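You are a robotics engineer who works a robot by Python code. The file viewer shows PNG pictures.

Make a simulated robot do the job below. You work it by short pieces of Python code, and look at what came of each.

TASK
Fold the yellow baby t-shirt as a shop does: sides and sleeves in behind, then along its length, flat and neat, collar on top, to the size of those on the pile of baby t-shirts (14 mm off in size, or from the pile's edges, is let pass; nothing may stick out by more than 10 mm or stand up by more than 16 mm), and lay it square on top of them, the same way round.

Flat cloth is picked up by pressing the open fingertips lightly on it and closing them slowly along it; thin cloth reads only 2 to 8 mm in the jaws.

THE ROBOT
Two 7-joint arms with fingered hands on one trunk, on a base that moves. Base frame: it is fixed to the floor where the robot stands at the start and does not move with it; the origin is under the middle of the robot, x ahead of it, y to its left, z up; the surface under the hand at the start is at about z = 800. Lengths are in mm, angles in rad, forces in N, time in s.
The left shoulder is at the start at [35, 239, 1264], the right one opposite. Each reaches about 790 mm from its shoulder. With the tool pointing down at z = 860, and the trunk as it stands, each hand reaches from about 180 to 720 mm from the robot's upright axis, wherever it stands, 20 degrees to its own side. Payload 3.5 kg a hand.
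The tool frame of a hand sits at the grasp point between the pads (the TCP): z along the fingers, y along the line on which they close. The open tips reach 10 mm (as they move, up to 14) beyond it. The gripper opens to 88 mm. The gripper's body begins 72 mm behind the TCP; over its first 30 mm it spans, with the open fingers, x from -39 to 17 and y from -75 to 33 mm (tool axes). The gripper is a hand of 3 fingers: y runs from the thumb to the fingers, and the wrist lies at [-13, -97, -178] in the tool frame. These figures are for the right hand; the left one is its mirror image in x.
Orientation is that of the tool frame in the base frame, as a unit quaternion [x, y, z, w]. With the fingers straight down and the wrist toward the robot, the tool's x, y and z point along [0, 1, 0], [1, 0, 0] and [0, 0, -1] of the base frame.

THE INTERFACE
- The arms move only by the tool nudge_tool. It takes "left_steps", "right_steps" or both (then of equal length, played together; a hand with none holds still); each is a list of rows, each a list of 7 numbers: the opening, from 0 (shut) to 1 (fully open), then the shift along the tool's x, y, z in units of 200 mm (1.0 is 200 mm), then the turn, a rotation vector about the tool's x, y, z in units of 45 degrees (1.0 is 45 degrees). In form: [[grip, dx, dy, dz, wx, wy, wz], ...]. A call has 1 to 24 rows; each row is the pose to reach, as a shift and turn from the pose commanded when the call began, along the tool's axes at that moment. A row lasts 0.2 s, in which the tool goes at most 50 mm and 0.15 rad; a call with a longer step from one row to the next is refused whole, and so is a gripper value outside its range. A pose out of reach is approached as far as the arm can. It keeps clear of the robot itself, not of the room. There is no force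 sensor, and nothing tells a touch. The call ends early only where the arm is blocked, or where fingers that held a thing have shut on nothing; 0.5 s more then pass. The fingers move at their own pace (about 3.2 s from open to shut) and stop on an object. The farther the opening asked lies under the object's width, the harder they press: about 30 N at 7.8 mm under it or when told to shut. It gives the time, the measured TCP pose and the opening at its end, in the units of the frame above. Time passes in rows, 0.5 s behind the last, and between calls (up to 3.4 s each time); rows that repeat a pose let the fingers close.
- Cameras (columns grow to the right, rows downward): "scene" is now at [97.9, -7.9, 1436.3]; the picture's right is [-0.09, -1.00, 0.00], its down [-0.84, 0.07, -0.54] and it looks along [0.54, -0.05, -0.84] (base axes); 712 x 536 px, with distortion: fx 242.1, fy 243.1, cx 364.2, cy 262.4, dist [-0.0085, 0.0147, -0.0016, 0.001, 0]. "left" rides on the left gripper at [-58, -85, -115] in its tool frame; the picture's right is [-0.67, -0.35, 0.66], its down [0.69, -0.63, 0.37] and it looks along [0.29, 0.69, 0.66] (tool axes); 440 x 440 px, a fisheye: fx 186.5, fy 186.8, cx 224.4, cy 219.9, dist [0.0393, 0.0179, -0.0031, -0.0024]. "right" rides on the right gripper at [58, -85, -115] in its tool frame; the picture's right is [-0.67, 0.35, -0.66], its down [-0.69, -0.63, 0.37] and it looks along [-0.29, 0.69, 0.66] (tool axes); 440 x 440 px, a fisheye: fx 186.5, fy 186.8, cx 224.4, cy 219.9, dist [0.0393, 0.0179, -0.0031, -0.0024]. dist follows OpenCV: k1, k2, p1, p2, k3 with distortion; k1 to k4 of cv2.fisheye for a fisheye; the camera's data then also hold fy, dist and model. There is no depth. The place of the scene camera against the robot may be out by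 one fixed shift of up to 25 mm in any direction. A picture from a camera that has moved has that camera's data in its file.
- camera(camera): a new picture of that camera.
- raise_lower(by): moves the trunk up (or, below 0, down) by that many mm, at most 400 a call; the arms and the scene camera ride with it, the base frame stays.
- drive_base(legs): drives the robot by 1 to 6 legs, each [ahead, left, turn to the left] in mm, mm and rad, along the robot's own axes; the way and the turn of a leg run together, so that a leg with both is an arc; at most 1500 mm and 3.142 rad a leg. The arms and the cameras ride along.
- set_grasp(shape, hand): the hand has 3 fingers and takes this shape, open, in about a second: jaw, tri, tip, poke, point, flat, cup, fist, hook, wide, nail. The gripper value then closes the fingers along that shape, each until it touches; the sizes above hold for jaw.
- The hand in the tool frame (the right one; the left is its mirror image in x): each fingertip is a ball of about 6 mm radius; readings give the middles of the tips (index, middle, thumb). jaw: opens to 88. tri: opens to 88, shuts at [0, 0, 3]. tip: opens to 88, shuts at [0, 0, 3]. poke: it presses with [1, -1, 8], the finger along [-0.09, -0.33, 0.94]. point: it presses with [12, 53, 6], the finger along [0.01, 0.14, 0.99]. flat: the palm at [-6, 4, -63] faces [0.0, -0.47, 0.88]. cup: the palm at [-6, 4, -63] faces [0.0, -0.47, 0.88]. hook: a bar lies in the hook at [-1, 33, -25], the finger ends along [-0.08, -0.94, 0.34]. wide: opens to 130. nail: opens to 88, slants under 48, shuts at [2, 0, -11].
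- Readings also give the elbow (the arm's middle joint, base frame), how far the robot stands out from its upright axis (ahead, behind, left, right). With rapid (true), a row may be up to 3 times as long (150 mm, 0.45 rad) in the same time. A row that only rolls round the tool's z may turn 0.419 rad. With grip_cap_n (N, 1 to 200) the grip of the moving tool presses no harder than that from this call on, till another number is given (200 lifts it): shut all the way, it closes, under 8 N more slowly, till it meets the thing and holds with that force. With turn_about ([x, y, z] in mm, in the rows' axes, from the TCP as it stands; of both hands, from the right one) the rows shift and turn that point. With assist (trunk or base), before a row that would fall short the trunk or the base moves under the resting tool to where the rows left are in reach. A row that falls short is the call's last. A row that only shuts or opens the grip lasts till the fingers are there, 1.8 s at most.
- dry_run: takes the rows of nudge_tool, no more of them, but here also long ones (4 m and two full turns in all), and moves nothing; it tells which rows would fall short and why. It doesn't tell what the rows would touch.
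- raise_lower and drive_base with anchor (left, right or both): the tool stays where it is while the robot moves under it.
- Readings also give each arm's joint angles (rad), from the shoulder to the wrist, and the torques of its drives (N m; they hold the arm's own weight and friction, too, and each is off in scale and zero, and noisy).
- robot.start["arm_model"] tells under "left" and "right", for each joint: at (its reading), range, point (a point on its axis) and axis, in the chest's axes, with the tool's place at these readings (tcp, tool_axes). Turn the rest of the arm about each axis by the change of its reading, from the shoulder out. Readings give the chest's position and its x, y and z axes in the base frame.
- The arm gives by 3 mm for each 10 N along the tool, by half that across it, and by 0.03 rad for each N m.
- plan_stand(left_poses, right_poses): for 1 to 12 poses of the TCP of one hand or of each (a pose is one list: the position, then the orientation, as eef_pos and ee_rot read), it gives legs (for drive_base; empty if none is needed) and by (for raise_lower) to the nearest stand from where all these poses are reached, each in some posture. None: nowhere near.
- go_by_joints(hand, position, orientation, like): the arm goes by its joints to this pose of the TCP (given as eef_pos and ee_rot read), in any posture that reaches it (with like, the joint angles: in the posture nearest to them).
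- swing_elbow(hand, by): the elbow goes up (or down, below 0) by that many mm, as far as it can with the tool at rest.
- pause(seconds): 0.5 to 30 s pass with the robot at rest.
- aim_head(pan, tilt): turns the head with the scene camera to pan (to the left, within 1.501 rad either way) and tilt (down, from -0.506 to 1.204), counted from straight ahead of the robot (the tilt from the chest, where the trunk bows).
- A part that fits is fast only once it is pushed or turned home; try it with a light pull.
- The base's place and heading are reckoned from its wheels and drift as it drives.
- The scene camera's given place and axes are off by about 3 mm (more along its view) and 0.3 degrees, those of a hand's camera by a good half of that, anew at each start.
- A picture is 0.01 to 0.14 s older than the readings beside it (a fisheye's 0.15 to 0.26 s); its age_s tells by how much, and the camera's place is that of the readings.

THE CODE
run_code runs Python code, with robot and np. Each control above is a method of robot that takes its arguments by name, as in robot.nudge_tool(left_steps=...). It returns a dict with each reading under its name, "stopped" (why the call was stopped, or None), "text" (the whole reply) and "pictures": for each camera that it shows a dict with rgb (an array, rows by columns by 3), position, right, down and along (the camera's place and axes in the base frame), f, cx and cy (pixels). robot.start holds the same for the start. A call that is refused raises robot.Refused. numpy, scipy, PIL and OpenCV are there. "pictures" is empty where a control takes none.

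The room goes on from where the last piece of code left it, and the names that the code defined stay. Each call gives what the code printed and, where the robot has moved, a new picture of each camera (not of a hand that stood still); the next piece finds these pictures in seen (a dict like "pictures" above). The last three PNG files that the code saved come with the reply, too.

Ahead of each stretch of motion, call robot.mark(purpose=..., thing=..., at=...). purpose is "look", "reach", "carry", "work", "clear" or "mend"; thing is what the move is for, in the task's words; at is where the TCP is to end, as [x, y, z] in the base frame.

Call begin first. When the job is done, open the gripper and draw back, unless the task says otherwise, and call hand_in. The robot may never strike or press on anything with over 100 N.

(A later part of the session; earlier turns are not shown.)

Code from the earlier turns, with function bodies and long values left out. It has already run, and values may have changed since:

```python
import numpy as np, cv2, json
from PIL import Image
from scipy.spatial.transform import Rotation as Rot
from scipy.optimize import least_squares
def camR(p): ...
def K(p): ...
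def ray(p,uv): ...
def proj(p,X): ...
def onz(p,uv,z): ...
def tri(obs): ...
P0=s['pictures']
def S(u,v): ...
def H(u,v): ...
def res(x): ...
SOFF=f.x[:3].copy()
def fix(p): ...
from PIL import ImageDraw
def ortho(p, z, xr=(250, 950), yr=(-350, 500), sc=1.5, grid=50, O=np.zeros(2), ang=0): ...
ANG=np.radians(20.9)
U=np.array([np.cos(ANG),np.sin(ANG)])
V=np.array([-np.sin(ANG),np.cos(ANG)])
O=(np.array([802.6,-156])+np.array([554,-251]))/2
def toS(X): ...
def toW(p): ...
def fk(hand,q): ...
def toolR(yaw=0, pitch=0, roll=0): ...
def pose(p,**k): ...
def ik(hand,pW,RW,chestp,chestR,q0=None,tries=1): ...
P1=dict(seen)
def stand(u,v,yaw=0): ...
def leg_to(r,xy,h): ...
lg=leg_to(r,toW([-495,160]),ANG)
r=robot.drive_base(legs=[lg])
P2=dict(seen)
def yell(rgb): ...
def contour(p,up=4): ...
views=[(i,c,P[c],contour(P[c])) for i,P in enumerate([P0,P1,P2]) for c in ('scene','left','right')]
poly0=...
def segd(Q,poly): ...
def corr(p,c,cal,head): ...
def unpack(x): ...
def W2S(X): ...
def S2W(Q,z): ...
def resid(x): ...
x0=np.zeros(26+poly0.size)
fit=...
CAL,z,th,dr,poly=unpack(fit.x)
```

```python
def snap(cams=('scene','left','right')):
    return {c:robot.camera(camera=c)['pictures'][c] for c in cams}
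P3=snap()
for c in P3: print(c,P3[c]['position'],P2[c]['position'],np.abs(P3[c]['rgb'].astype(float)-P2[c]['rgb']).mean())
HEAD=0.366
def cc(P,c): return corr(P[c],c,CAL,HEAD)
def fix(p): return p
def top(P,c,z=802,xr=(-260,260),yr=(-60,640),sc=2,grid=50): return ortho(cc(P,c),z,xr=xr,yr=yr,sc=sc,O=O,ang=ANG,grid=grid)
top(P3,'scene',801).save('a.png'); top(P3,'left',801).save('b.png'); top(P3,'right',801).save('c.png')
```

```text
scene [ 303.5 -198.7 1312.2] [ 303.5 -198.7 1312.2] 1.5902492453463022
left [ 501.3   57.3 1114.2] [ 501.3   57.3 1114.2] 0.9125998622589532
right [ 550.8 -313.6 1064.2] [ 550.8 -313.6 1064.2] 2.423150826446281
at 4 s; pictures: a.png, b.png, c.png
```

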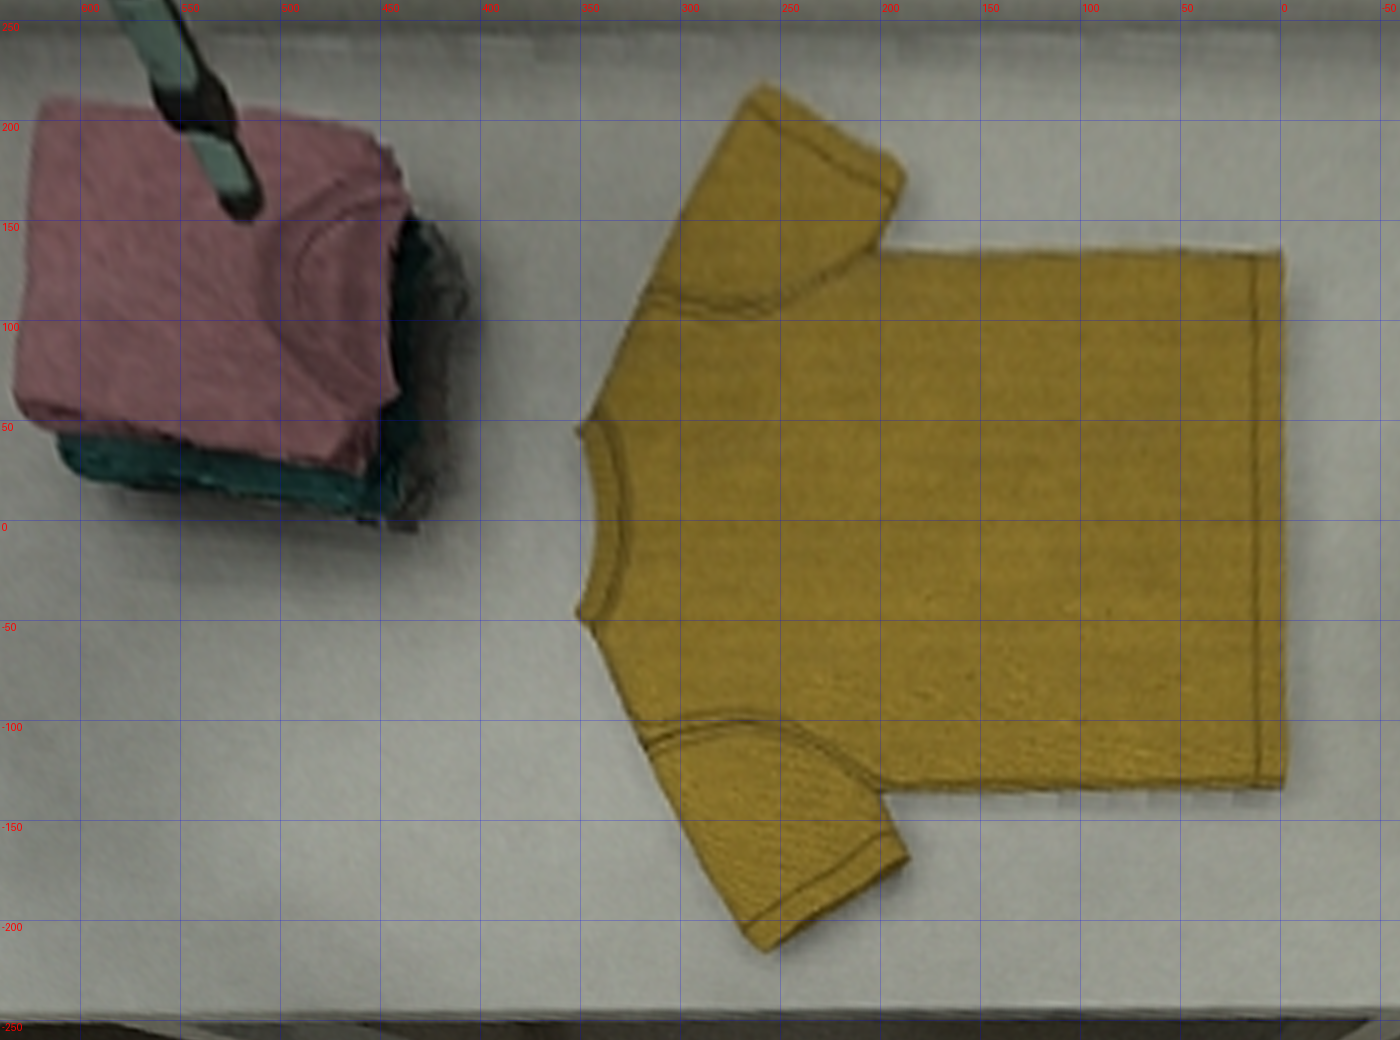

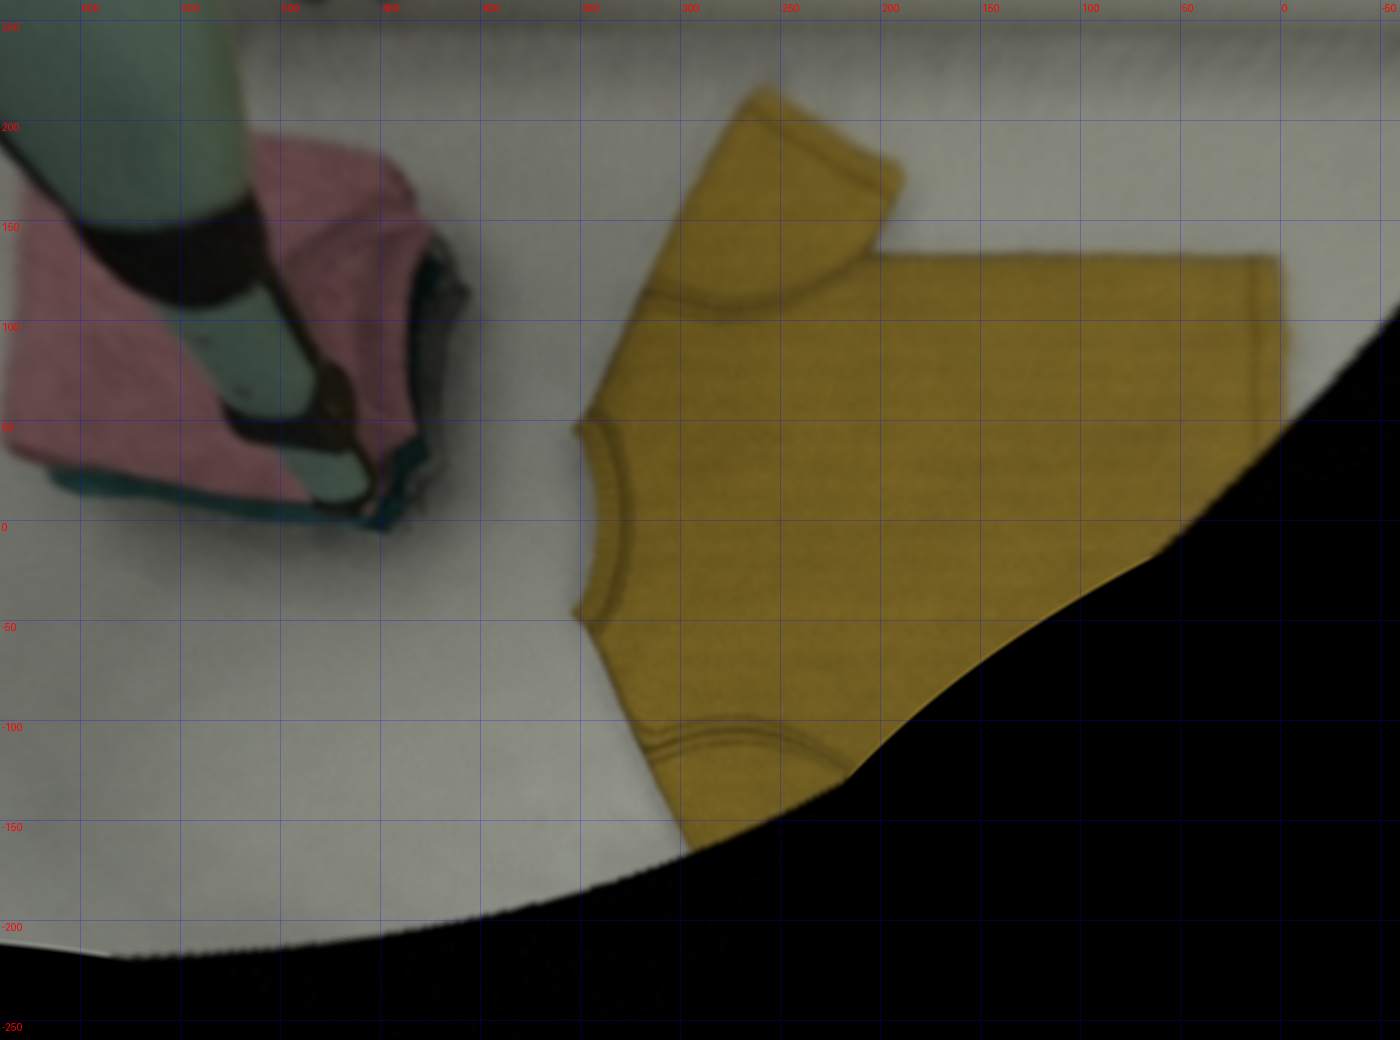

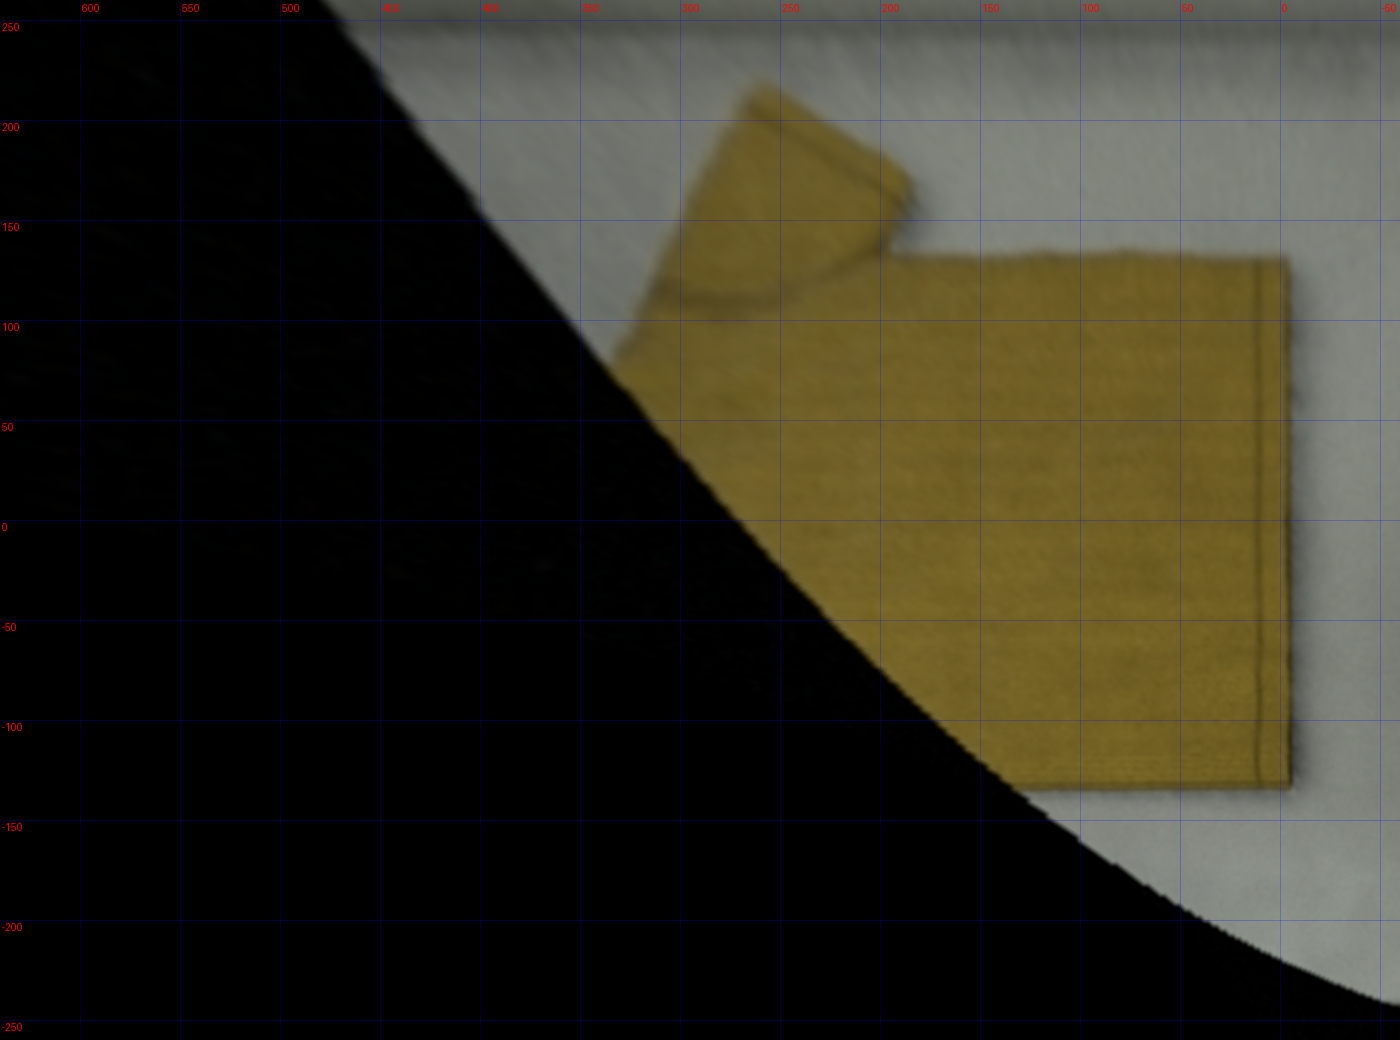

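```python
def crop(p,box,k,name=None):
    I=Image.fromarray(p['rgb'][box[1]:box[3],box[0]:box[2]]).resize(((box[2]-box[0])*k,(box[3]-box[1])*k),Image.BICUBIC)
    if name: I.save(name)
    return I
def overlay(q,box,k,segs,name=None,col=(255,0,0)):
    I=crop(q,box,k); d=ImageDraw.Draw(I)
    for sg in segs:
        sg=np.array(sg,float)
        if len(sg)==1:
            uv=(proj(q,[toW(sg[0])])+.5-box[:2])*k-.5; d.ellipse([uv[0,0]-3,uv[0,1]-3,uv[0,0]+3,uv[0,1]+3],outline=col); continue
        pts_=np.concatenate([np.linspace(sg[i],sg[i+1],10) for i in range(len(sg)-1)])
        uv=(proj(q,[toW(x) for x in pts_])+.5-box[:2])*k-.5
        d.line([tuple(x) for x in uv],fill=col)
    if name: I.save(name)
    return I
sill=[[[194,500,950],[194,320,950],[245,320,950]],[[194,500,920],[194,320,920],[245,320,920]]]
a=overlay(cc(P3,'scene'),(180,60,330,190),5,sill); b=overlay(cc(P3,'left'),(140,110,290,240),5,sill)
Image.fromarray(np.hstack([a,b])).save('a.png')
ims=[]
for P,c,hd,d in [(P0,'scene',.003,dr),(P1,'scene',.003,dr),(P3,'scene',HEAD,dr*0),(P0,'left',.003,dr),(P1,'left',.003,dr),(P3,'left',HEAD,dr*0)]:
    ims.append(np.array(ortho(corr(P[c],c,CAL,hd),840,xr=(-40,190),yr=(380,610),sc=2.3,O=O+d[0]*U+d[1]*V,ang=ANG+d[2],grid=20)))
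Image.fromarray(np.vstack([np.hstack(ims[:3]),np.hstack(ims[3:])])).save('b.png')
```

```text
at 4 s; pictures: a.png, b.png
```

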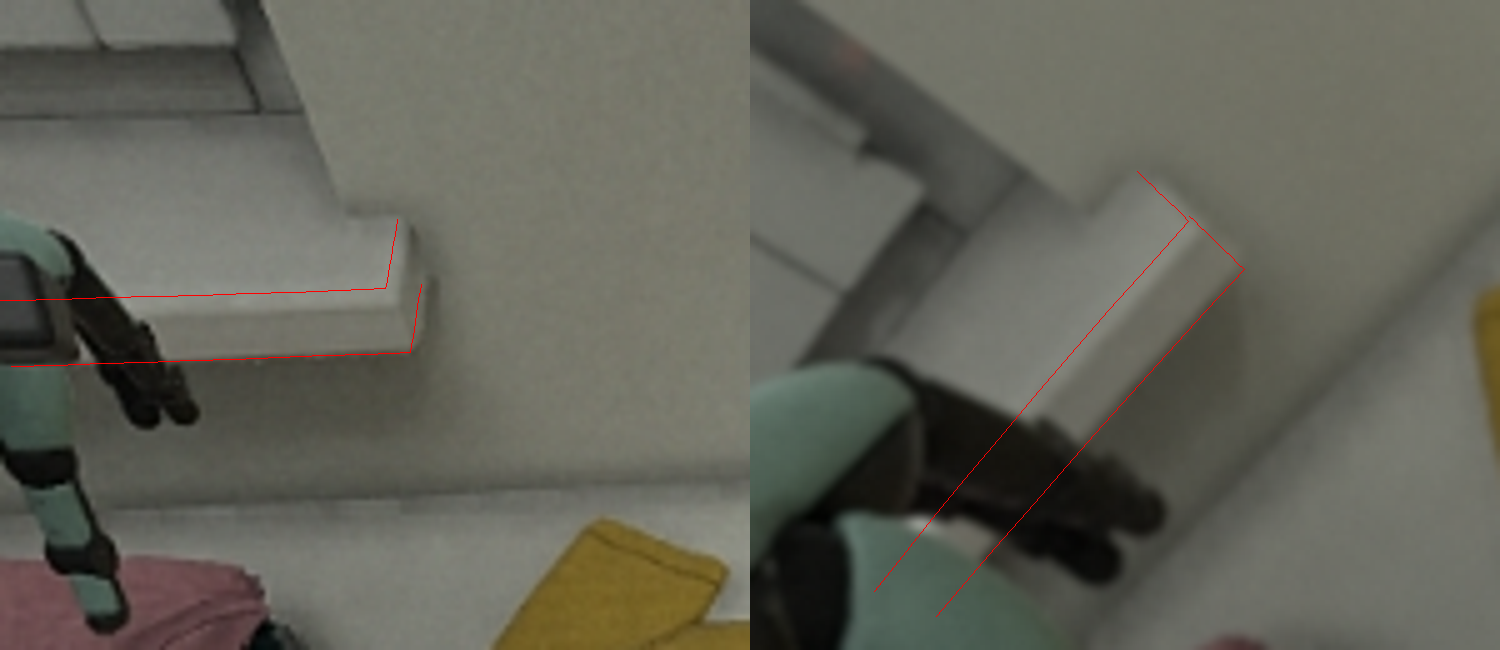

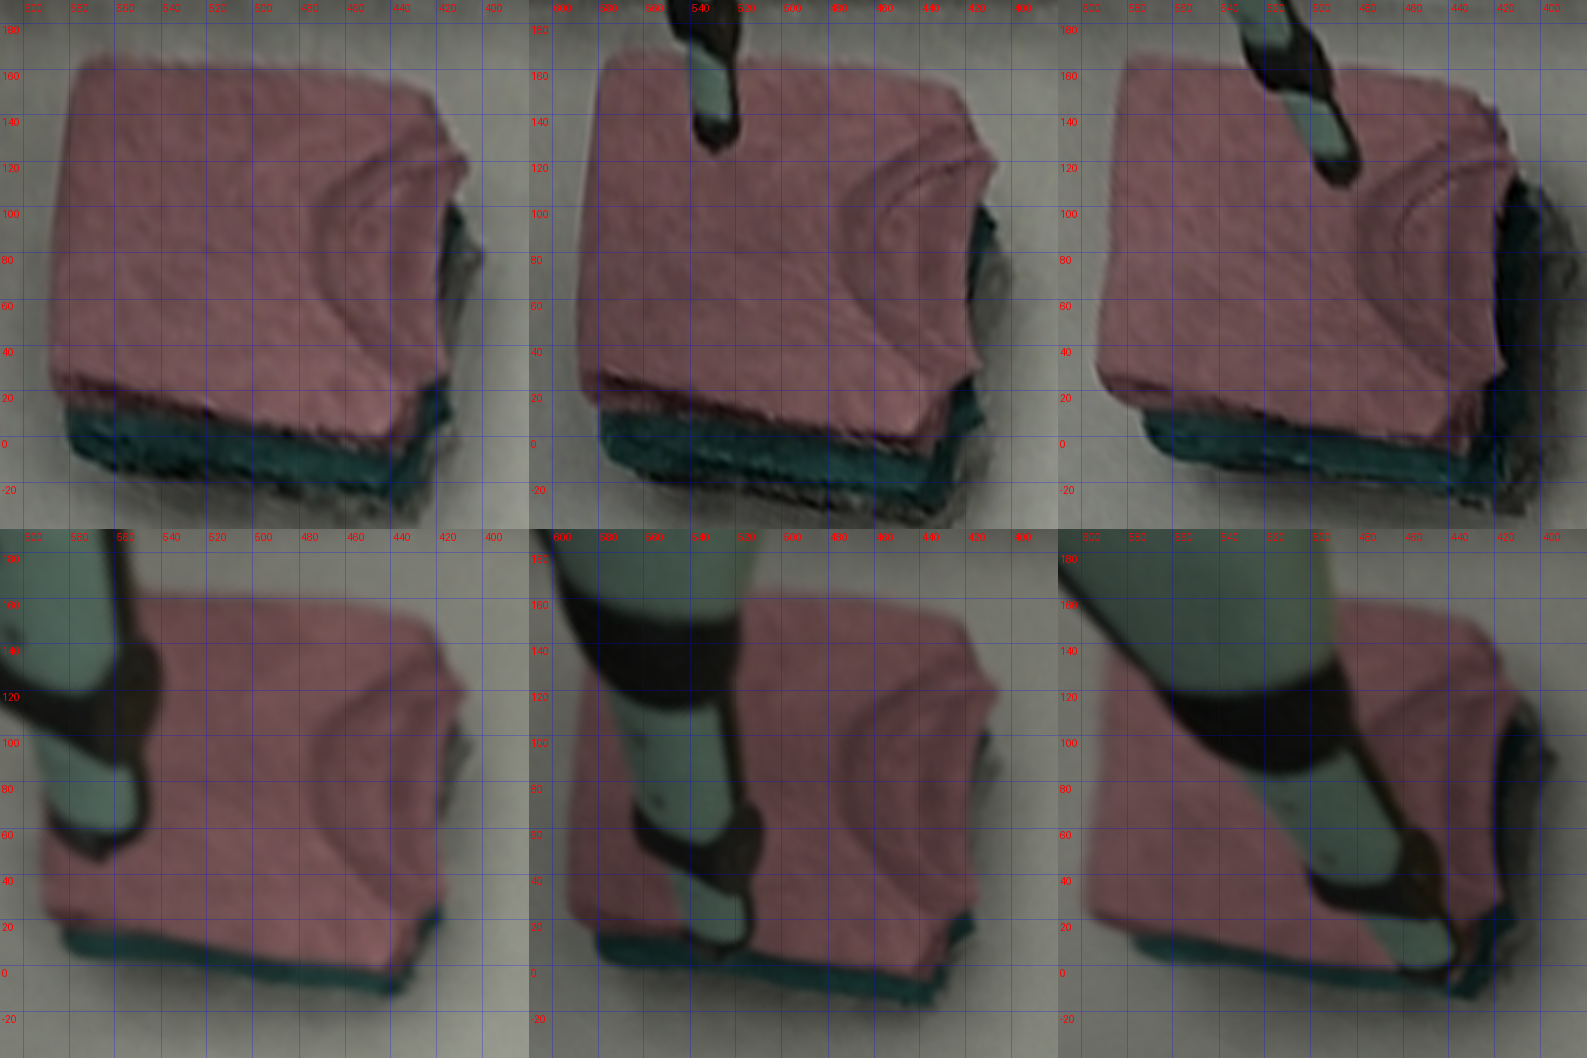

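```python
CMD={}
def sync(r):
    for h in ('left','right'):
        CMD[h]=[np.array(r[h+'_eef_pos'],float),Rot.from_quat(r[h+'_ee_rot']).as_matrix(),r[h+'_opening']]
sync(r)
def rows_for(h,path):
    p0,R0,_=CMD[h]; out=[]
    for p,R,g in path:
        out.append([float(np.clip(g/88.,0,1))]+[float(x) for x in R0.T@(p-p0)/200]+[float(x) for x in Rot.from_matrix(R0.T@R).as_rotvec()/(np.pi/4)])
    return out
def wp(p,g,**k): return (toW(p),toolR(**k),g)
def ypr(R):
    R0=np.array([[0,1,0],[1,0,0],[0,0,-1.]]).T
    M=(Rot.from_euler('z',ANG).as_matrix()@R0).T@R
    e=Rot.from_matrix(M).as_euler('ZXY',degrees=True); return np.array([-e[0],-e[1],e[2]])
def report(r):
    print('t',r.get('time_s'),'stopped',r['stopped'],'chest z',r['chest position'][2])
    for h in ('left','right'):
        R=Rot.from_quat(r[h+'_ee_rot']).as_matrix(); p=np.array(r[h+'_eef_pos'])
        print(h,'S',toS(p),'cmd',toS(CMD[h][0]),'ypr',ypr(R),'open',r[h+'_opening'],'q',np.round(r[h+'_joint angles'],2).tolist())
        print('    tips',[toS(p+R@np.array(t)).round(1).tolist() for t in r[h+'_fingertips']],'tool',r[h+'_fingertips'],'tq',r[h+'_joint torques'])
def go(left=None,right=None,dry=False,quiet=False,**kw):
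    global r
    a={}
    if left is not None: a['left_steps']=rows_for('left',left)
    if right is not None: a['right_steps']=rows_for('right',right)
    if dry:
        d=robot.dry_run(**a); print(d['text']); return d
    r=robot.nudge_tool(**a,**kw)
    for h,pth in (('left',left),('right',right)):
        if pth is not None: CMD[h]=[pth[-1][0].copy(),pth[-1][1].copy(),pth[-1][2]]
    extra=[l for l in r['text'].split('\n') if not l.startswith(('left_','right_','time_s','trunk travel','robot x','stands out','chest ','head pan'))]
    if extra: print(extra)
    if not quiet: report(r)
    return r
from scipy.interpolate import PchipInterpolator
def spline(h,keys,n,ease=True,ts=None):
    # keys: (u,v,z,opening,yaw,pitch,roll) in the shirt's frame; starts from the commanded pose
    k0=np.r_[toS(CMD[h][0]),CMD[h][2],ypr(CMD[h][1])]
    Kk=np.array([k0]+[list(k)+[0]*(7-len(k)) for k in keys],float)
    if ts is None:
        d=np.r_[0,np.cumsum(np.linalg.norm(np.diff(Kk[:,:3],axis=0),axis=1)+2*np.linalg.norm(np.diff(Kk[:,4:],axis=0),axis=1)+1e-3)]; ts=d/d[-1]
    F=PchipInterpolator(ts,Kk); t=np.arange(1,n+1)/n
    if ease: t=0.4*t+0.6*(0.5-0.5*np.cos(np.pi*t))
    return [wp(k[:3],k[3],yaw=k[4],pitch=k[5],roll=k[6]) for k in F(t)]
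L=spline('left',[(120,262,915,45),(187,250,826,32)],14)
Rr=spline('right',[(50,-20,890,45),(111,15,826,32)],14)
go(L,Rr,dry=True)
```

```text
every row is in reach
left fingertips at the last pose, as now bent (base frame): [[809.0, 110.0, 826.0], [805.0, 123.0, 825.0], [715.0, 79.0, 827.0]]
right fingertips at the last pose, as now bent (base frame): [[819.0, -127.0, 826.0], [825.0, -140.0, 825.0], [728.0, -167.0, 827.0]]
at 4 s; pictures: scene
```

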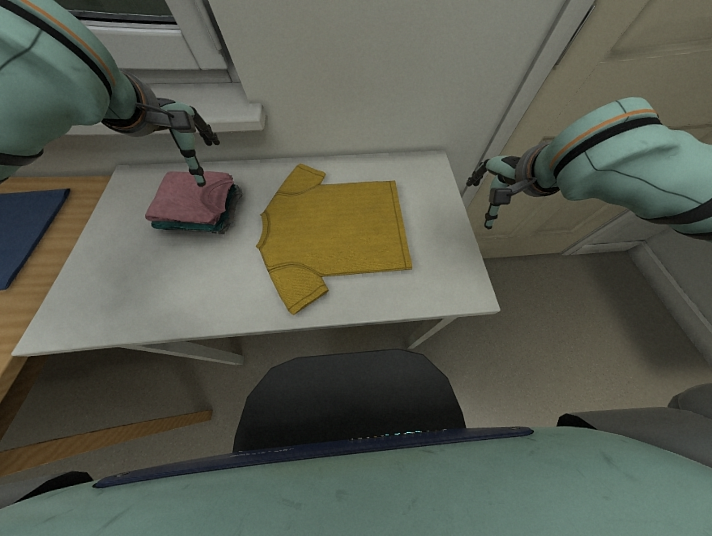

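```python
def mark(purpose,thing,p): robot.mark(purpose=purpose,thing=thing,at=[float(x) for x in toW(p)])
mark("reach","far sleeve and side of the yellow baby t-shirt",[187,250,810])
go(L,Rr)
```

```text
["left joints allow a turn about the tool's z of: [1.047, -0.873]", "right joints allow a turn about the tool's z of: [1.571, -1.745]"]
t 8.2 stopped None chest z 1148.9
left S [185.5 250.2 827.5] cmd [187. 250. 826.] ypr [-0.2 -0.1 -0.1] open 32.3 q [1.17, 0.41, -0.84, 1.01, 0.91, -1.27, 1.14]
    tips [[206.6, 245.1, 825.2], [207.4, 259.0, 823.3], [162.2, 250.4, 824.8]] tool [[-5.0, 21.2, 2.3], [8.9, 21.9, 4.2], [0.1, -23.3, 2.7]] tq [14.91, 4.53, 5.65, 3.74, -0.07, 0.14, -0.01]
right S [109.5  15.8 827.9] cmd [111.  15. 826.] ypr [-0.2 -0.  -0.2] open 33.0 q [0.97, 0.6, -0.81, 1.51, 0.92, -1.51, 1.37]
    tips [[131.3, 20.9, 825.6], [131.2, 6.6, 824.6], [86.8, 15.4, 826.2]] tool [[5.2, 21.8, 2.3], [-9.1, 21.7, 3.3], [-0.4, -22.7, 1.7]] tq [13.89, 4.12, 4.21, 2.44, -0.27, 0.05, 0.03]
at 8 s; pictures: scene, right, left
```

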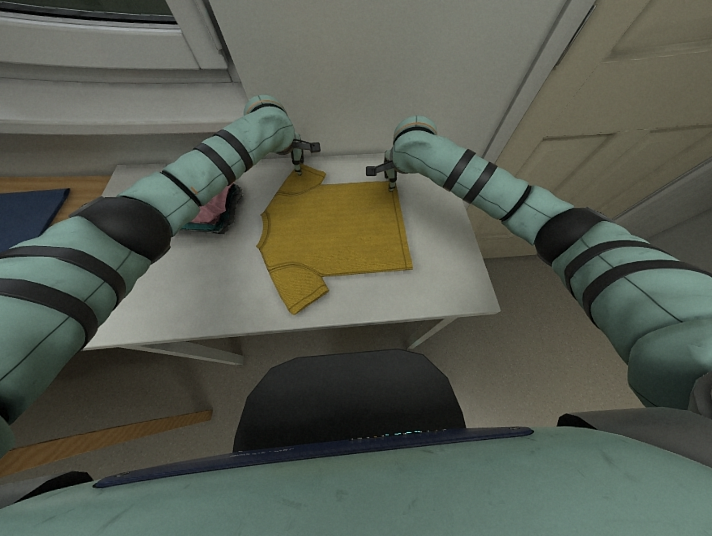

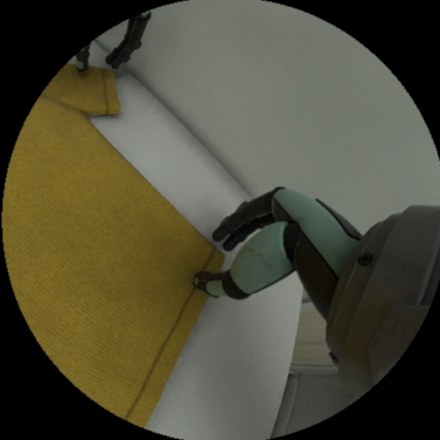

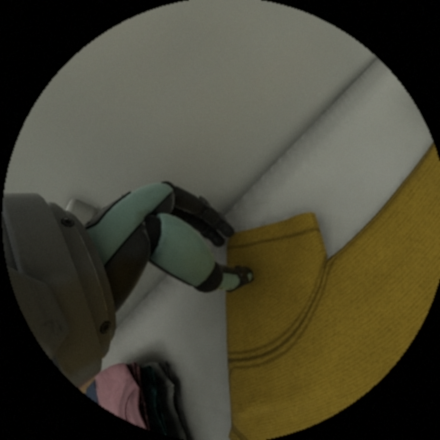

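```python
P4=snap()
r4=robot.camera(camera='scene'); print({k:v for k,v in r4.items() if k.endswith(('pos','opening'))})
def tipsS(r,h):
    R=Rot.from_quat(r[h+'_ee_rot']).as_matrix(); p=np.array(r[h+'_eef_pos'])
    return [toS(p+R@np.array(t)) for t in r[h+'_fingertips']]
ims=[]
for c,box in (('left',(180,170,340,330)),('right',(150,190,310,350))):
    ims.append(np.array(overlay(cc(P4,c),box,5,[[t] for t in tipsS(r,c)]+[[list(p)+[801] for p in poly]])))
Image.fromarray(np.hstack(ims)).save('a.png')
a=top(P4,'left',801,xr=(40,250),yr=(-30,370),sc=3,grid=20); b=top(P4,'right',801,xr=(40,250),yr=(-30,370),sc=3,grid=20)
Image.fromarray(np.vstack([a,b])).save('b.png')
```

```text
{}
at 8 s; pictures: a.png, b.png
```

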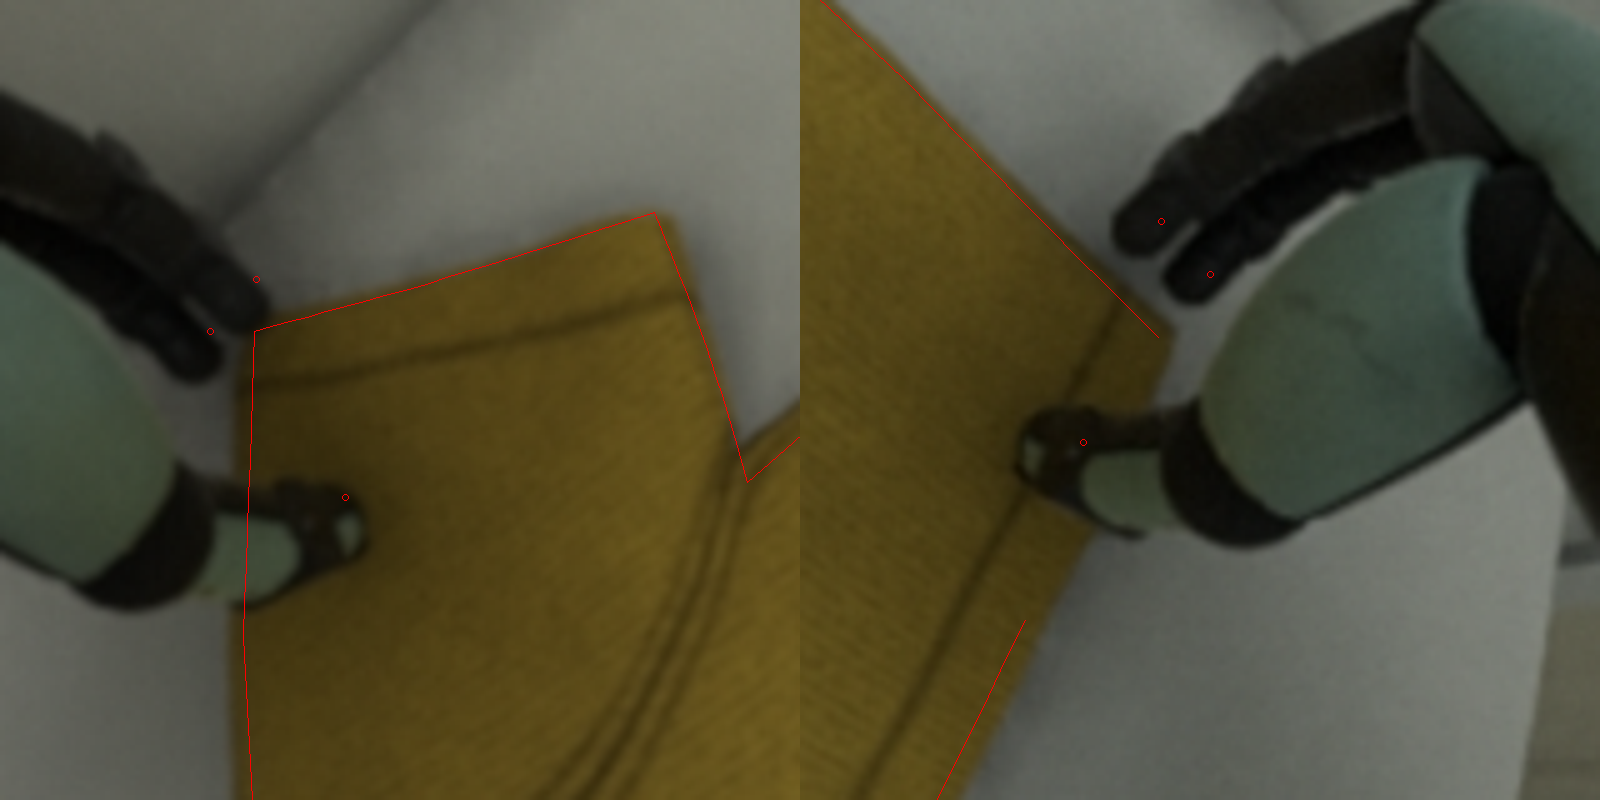

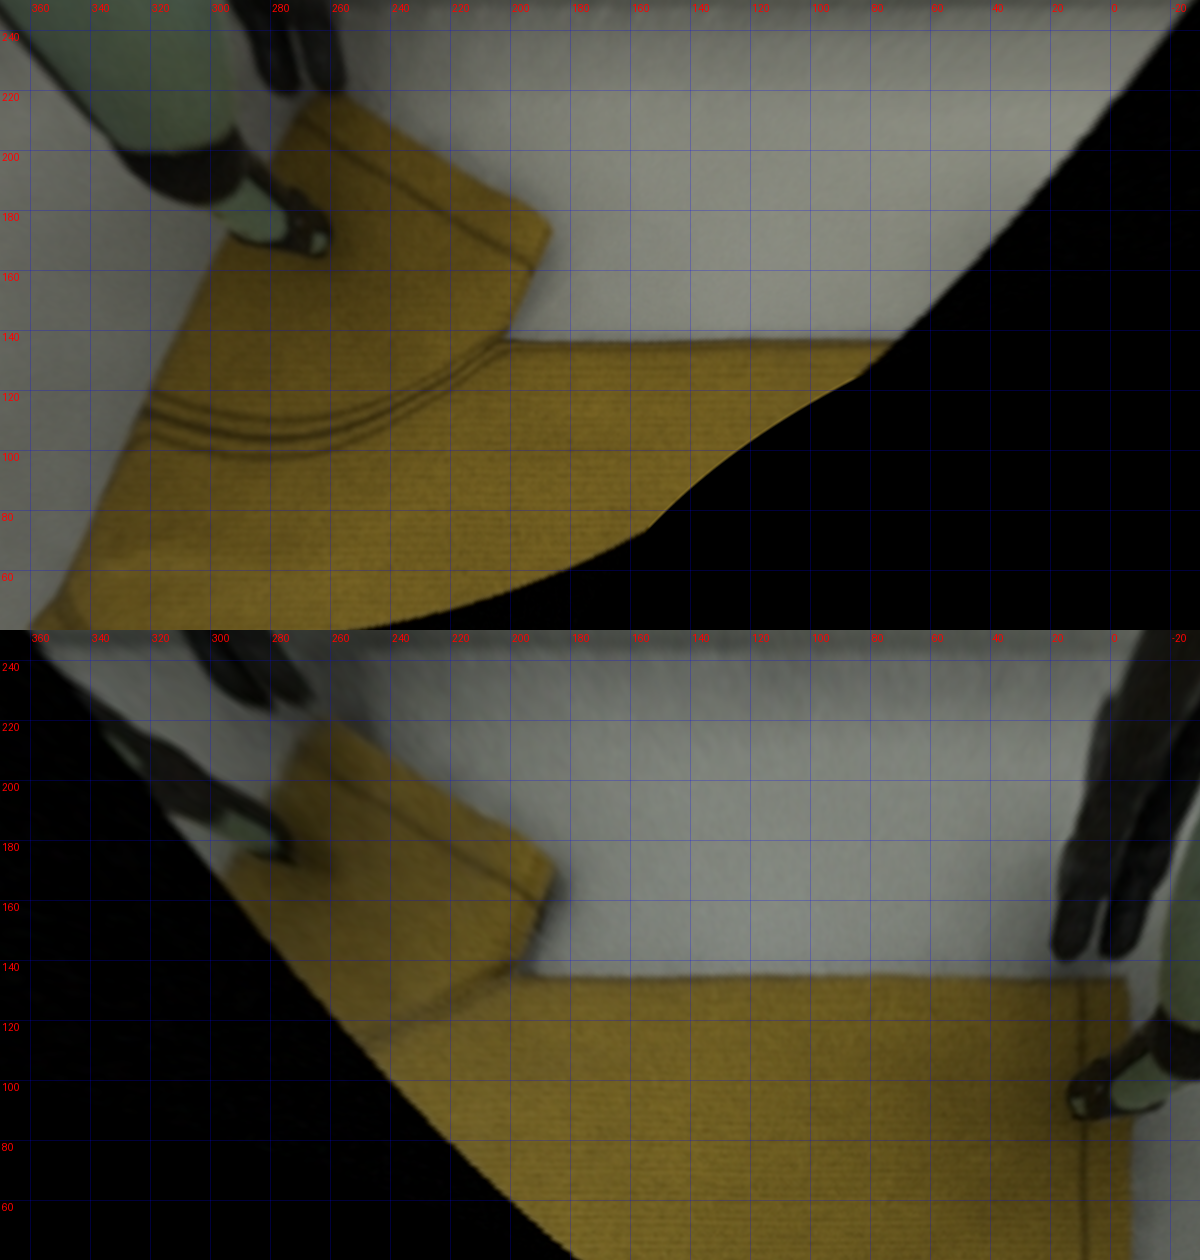

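```python
def clean(p,c):
    f=p['rgb'].astype(np.float32); 
    g=cv2.GaussianBlur(f,(0,0),0.8)
    tab=(g.sum(2)>190)&(np.abs(yell(g))<14)&(np.abs(g[...,0]-g[...,1])<7)
    near=cv2.dilate(tab.astype(np.uint8),np.ones((7,7)))
    ij=np.round(c).astype(int); return c[near[ij[:,1],ij[:,0]]>0]
def contour2(p,up=4):
    f=cv2.GaussianBlur(p['rgb'].astype(np.float32),(0,0),0.6); y=yell(f)
    core=(y>35)&(f[...,0]>f[...,1]*1.08)&(f[...,1]>0.72*f[...,0])&(f[...,2]<0.42*f[...,0])
    n,lab,st,_=cv2.connectedComponentsWithStats(core.astype(np.uint8)); m=lab==(1+st[1:,4].argmax())
    inner=cv2.erode(m.astype(np.uint8),np.ones((3,3))).astype(np.float32)
    lev=cv2.GaussianBlur(y*inner,(0,0),3)/np.maximum(cv2.GaussianBlur(inner,(0,0),3),1e-4)
    reg=cv2.dilate(m.astype(np.uint8),np.ones((7,7)))
    Y=cv2.resize(np.where(reg>0,y-(lev+4)/2,-30).astype(np.float32),None,fx=up,fy=up,interpolation=cv2.INTER_LINEAR)
    cs,_=cv2.findContours((Y>0).astype(np.uint8),cv2.RETR_EXTERNAL,cv2.CHAIN_APPROX_NONE)
    c=max(cs,key=len)[:,0].astype(float); c=(c+.5)/up-.5
    if p['model']=='fisheye':
        c=c[(np.hypot(c[:,0]-p['cx'],c[:,1]-p['cy'])<205)&(c[:,0]<434)&(c[:,0]>5)&(c[:,1]<434)]
    return clean(p,c[::8])
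views=[(i,c,P[c],contour2(P[c])) for i,P in [(0,P0),(2,P3),(2,P4)] for c in ('scene','left','right')]+[(1,'scene',P1['scene'],contour2(P1['scene']))]
print([len(v[3]) for v in views])
tipobs={'left':np.array([[242,308],[193,358]])/5+[180,170]-.4,'right':np.array([[341,229],[392,277]])/5+[150,190]-.4}
tipW={h:[toW(t) for t in tipsS(r,h)[:2]] for h in ('left','right')}
def resid2(x):
    out=[resid(x)]; cal=unpack(x)[0]
    for h in tipobs: out.append((proj(corr(P4[h],h,cal,HEAD),tipW[h])-tipobs[h]).ravel()*1.0)
    return np.concatenate(out)
x0=np.zeros(26+poly0.size); x0[18:21]=SOFF; x0[21]=802; x0[22]=3
fit=least_squares(resid2,x0,loss='soft_l1',f_scale=0.4,x_scale=np.r_[[1,1,1,.003,.003,.003]*3,1,1,1,1,1,1,1,.003,np.ones(poly0.size)],max_nfev=40)
CAL2,z,th,dr2,poly2=unpack(fit.x)
np.set_printoptions(precision=4)
print(CAL2,z,th,dr2,np.median(np.abs(fit.fun))*2,fit.fun[-8:]); np.set_printoptions(precision=1); print(poly2.round(1).tolist())
```

```text
[168, 164, 231, 243, 160, 150, 237, 180, 160, 206]
{'scene': array([ 0.0749,  0.1302,  1.2425,  0.0005, -0.0008,  0.0036]), 'left': array([ 1.0722,  4.1995, -0.2305,  0.0046,  0.0024, -0.0021]), 'right': array([ 0.1985, -2.5732, -2.5722, -0.0001,  0.0046, -0.0052]), 'off': array([ -4.5596,  -8.7741, -17.1789])} 804.9142600253912 0.9562532278582971 [-2.4818 10.4286  0.002 ] 0.27717192870371654 [ 0.8288 -2.921   1.5713 -2.6754  2.3315  0.0344  1.8801  0.8622]
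[[131.0, -4.2], [134.5, 69.9], [134.1, 140.5], [134.4, 200.3], [154.1, 190.8], [173.7, 182.8], [199.0, 225.1], [220.3, 257.7], [164.1, 291.8], [109.3, 317.2], [54.7, 341.4], [47.0, 348.3], [25.6, 340.4], [0.0, 338.0], [-25.5, 341.5], [-46.5, 349.9], [-54.8, 340.5], [-109.5, 317.0], [-164.3, 290.6], [-215.2, 259.1], [-194.0, 225.5], [-168.2, 185.4], [-154.5, 190.5], [-132.6, 200.6], [-132.6, 140.0], [-131.9, 70.0], [-131.6, -4.4], [-65.9, -4.4], [-0.6, -5.3], [66.0, -4.6]]
at 8 s; pictures: none, as the robot has not moved
```

```python
CAL=CAL2; dr=dr2; poly=poly2
go(spline('left',[(188,249,812,32)],4),spline('right',[(111,13,812,32)],4))
```

```text
["left joints allow a turn about the tool's z of: [0.873, -0.698]", "right joints allow a turn about the tool's z of: [1.571, -1.745]"]
t 9.4 stopped None chest z 1148.9
left S [186.6 249.2 814. ] cmd [188. 249. 812.] ypr [-0.2 -0.1 -0.1] open 32.3 q [1.17, 0.39, -0.85, 0.97, 0.89, -1.23, 1.13]
    tips [[207.8, 244.2, 811.7], [208.5, 258.0, 809.8], [163.3, 249.4, 811.3]] tool [[-5.0, 21.2, 2.3], [8.9, 21.9, 4.2], [0.1, -23.3, 2.7]] tq [15.03, 4.48, 5.49, 3.88, -0.08, 0.22, 0.03]
right S [110.2  14.2 814.4] cmd [111.  13. 812.] ypr [-0.2 -0.  -0.2] open 33.0 q [0.96, 0.59, -0.82, 1.48, 0.89, -1.47, 1.35]
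    tips [[132.0, 19.3, 812.1], [131.9, 5.0, 811.1], [87.5, 13.9, 812.7]] tool [[5.2, 21.8, 2.3], [-9.1, 21.7, 3.3], [-0.4, -22.7, 1.7]] tq [13.49, 4.35, 4.12, 2.54, -0.37, 0.09, -0.06]
at 9 s; pictures: scene, right, left
```

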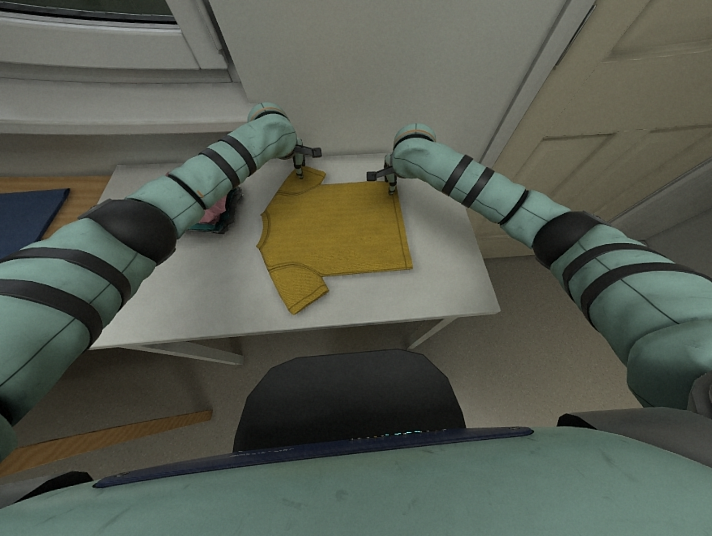

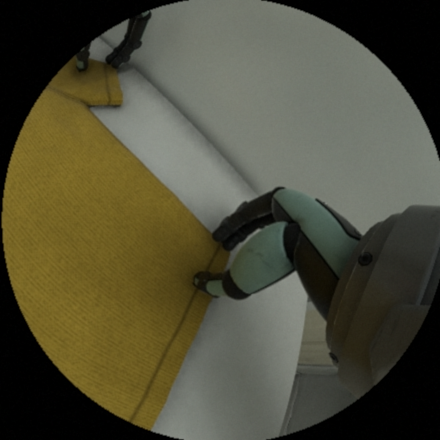

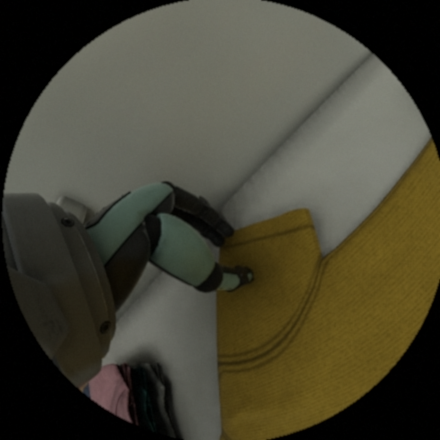

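```python
go([wp([188,249,810],32),wp([188,249,808],32)],[wp([111,13,810],32),wp([111,13,808],32)])
```

```text
["left joints allow a turn about the tool's z of: [0.873, -0.698]", "right joints allow a turn about the tool's z of: [1.571, -1.745]"]
t 10.2 stopped None chest z 1149.0
left S [186.5 249.2 811.4] cmd [188. 249. 808.] ypr [-0.2 -0.  -0.2] open 32.3 q [1.16, 0.39, -0.85, 0.96, 0.88, -1.22, 1.12]
    tips [[207.6, 244.1, 809.1], [208.4, 258.0, 807.2], [163.2, 249.4, 808.7]] tool [[-5.0, 21.2, 2.3], [8.9, 21.9, 4.2], [0.1, -23.3, 2.7]] tq [12.13, 3.49, 4.52, 3.35, 0.23, -0.08, -0.03]
right S [109.2  13.8 810.7] cmd [111.  13. 808.] ypr [-0.2 -0.  -0.2] open 33.0 q [0.95, 0.59, -0.83, 1.48, 0.88, -1.46, 1.35]
    tips [[131.0, 19.0, 808.4], [130.9, 4.7, 807.4], [86.5, 13.5, 809.0]] tool [[5.2, 21.8, 2.3], [-9.1, 21.7, 3.3], [-0.4, -22.7, 1.7]] tq [13.7, 3.24, 3.62, 2.07, -0.14, 0.06, -0.05]
at 10 s; pictures: scene, right
```

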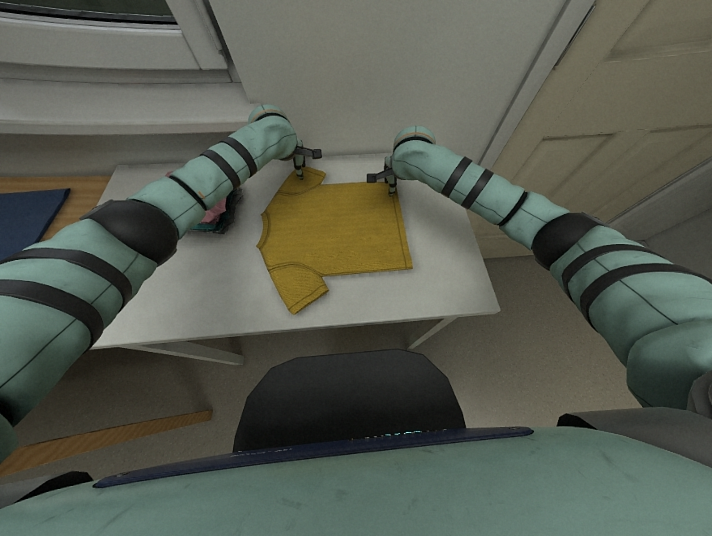

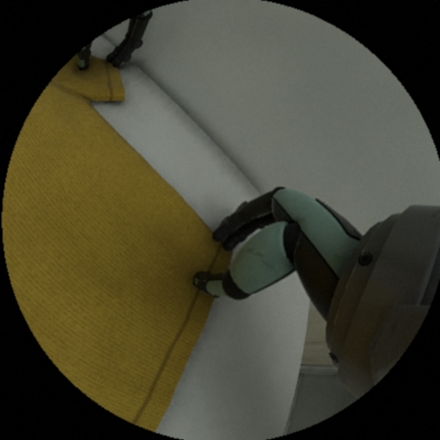

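```python
def pinch(p,g0,inner,z,yaw=0,gend=5,pitch=1.5,step=4):
    # inner: -1 keeps the thumb still, +1 keeps the fingers still, 0 closes on the middle
    d=np.array([np.cos(np.radians(yaw)),np.sin(np.radians(yaw))])
    gs=[g0]+list(np.arange(g0-step,11.9,-step)); out=[]
    for g in gs: out.append(wp(list(np.array(p[:2])+inner*d*(g0-g)/2)+[z],g,yaw=yaw,pitch=pitch))
    e=np.array(p[:2])+inner*d*(g0-gend)/2; m=(e+toS(out[-1][0])[:2])/2
    out.append(wp(list(m)+[z],0,yaw=yaw,pitch=pitch))
    out+= [wp(list(e)+[z],0,yaw=yaw,pitch=pitch)]*3
    return out
mark("work","pinch the far sleeve and side of the yellow baby t-shirt",[174,249,808])
go(pinch([188,249],32,-1,807),pinch([111,13],32,-1,806.3))
P5=snap()
def hands(P,name='a.png',k=5):
    a=crop(P['left'],(160,170,320,330),k); b=crop(P['right'],(130,170,290,330),k)
    Image.fromarray(np.hstack([a,b])).save(name)
hands(P5); top(P5,'scene',803,yr=(-80,420),sc=2.4).save('b.png')
```

```text
["left joints allow a turn about the tool's z of: [1.047, -0.873]", "right joints allow a turn about the tool's z of: [1.745, -1.92]"]
t 12.7 stopped None chest z 1149.0
left S [173.1 249.5 811.3] cmd [174.5 249.  807. ] ypr [-0.2  1.8 -0.3] open 2.0 q [1.11, 0.43, -0.85, 1.09, 0.83, -1.25, 1.2]
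    tips [[181.1, 242.8, 807.9], [175.0, 258.5, 811.2], [169.9, 246.9, 811.6]] tool [[-6.6, 7.9, 3.7], [9.0, 1.9, 0.1], [-2.6, -3.2, -0.4]] tq [11.36, 3.19, 4.17, 2.7, 0.5, -0.16, -0.1]
right S [ 96.2  14.1 810.2] cmd [ 97.5  13.  806.3] ypr [-0.2  1.5 -0.2] open 4.0 q [0.91, 0.6, -0.83, 1.56, 0.84, -1.48, 1.4]
    tips [[104.0, 19.0, 808.1], [101.7, 5.4, 808.3], [92.6, 15.0, 808.9]] tool [[4.9, 7.8, 2.3], [-8.7, 5.5, 2.1], [0.9, -3.6, 1.2]] tq [10.9, 3.43, 3.12, 1.83, -0.17, -0.09, -0.05]
at 13 s; pictures: scene, right, left, a.png, b.png
```

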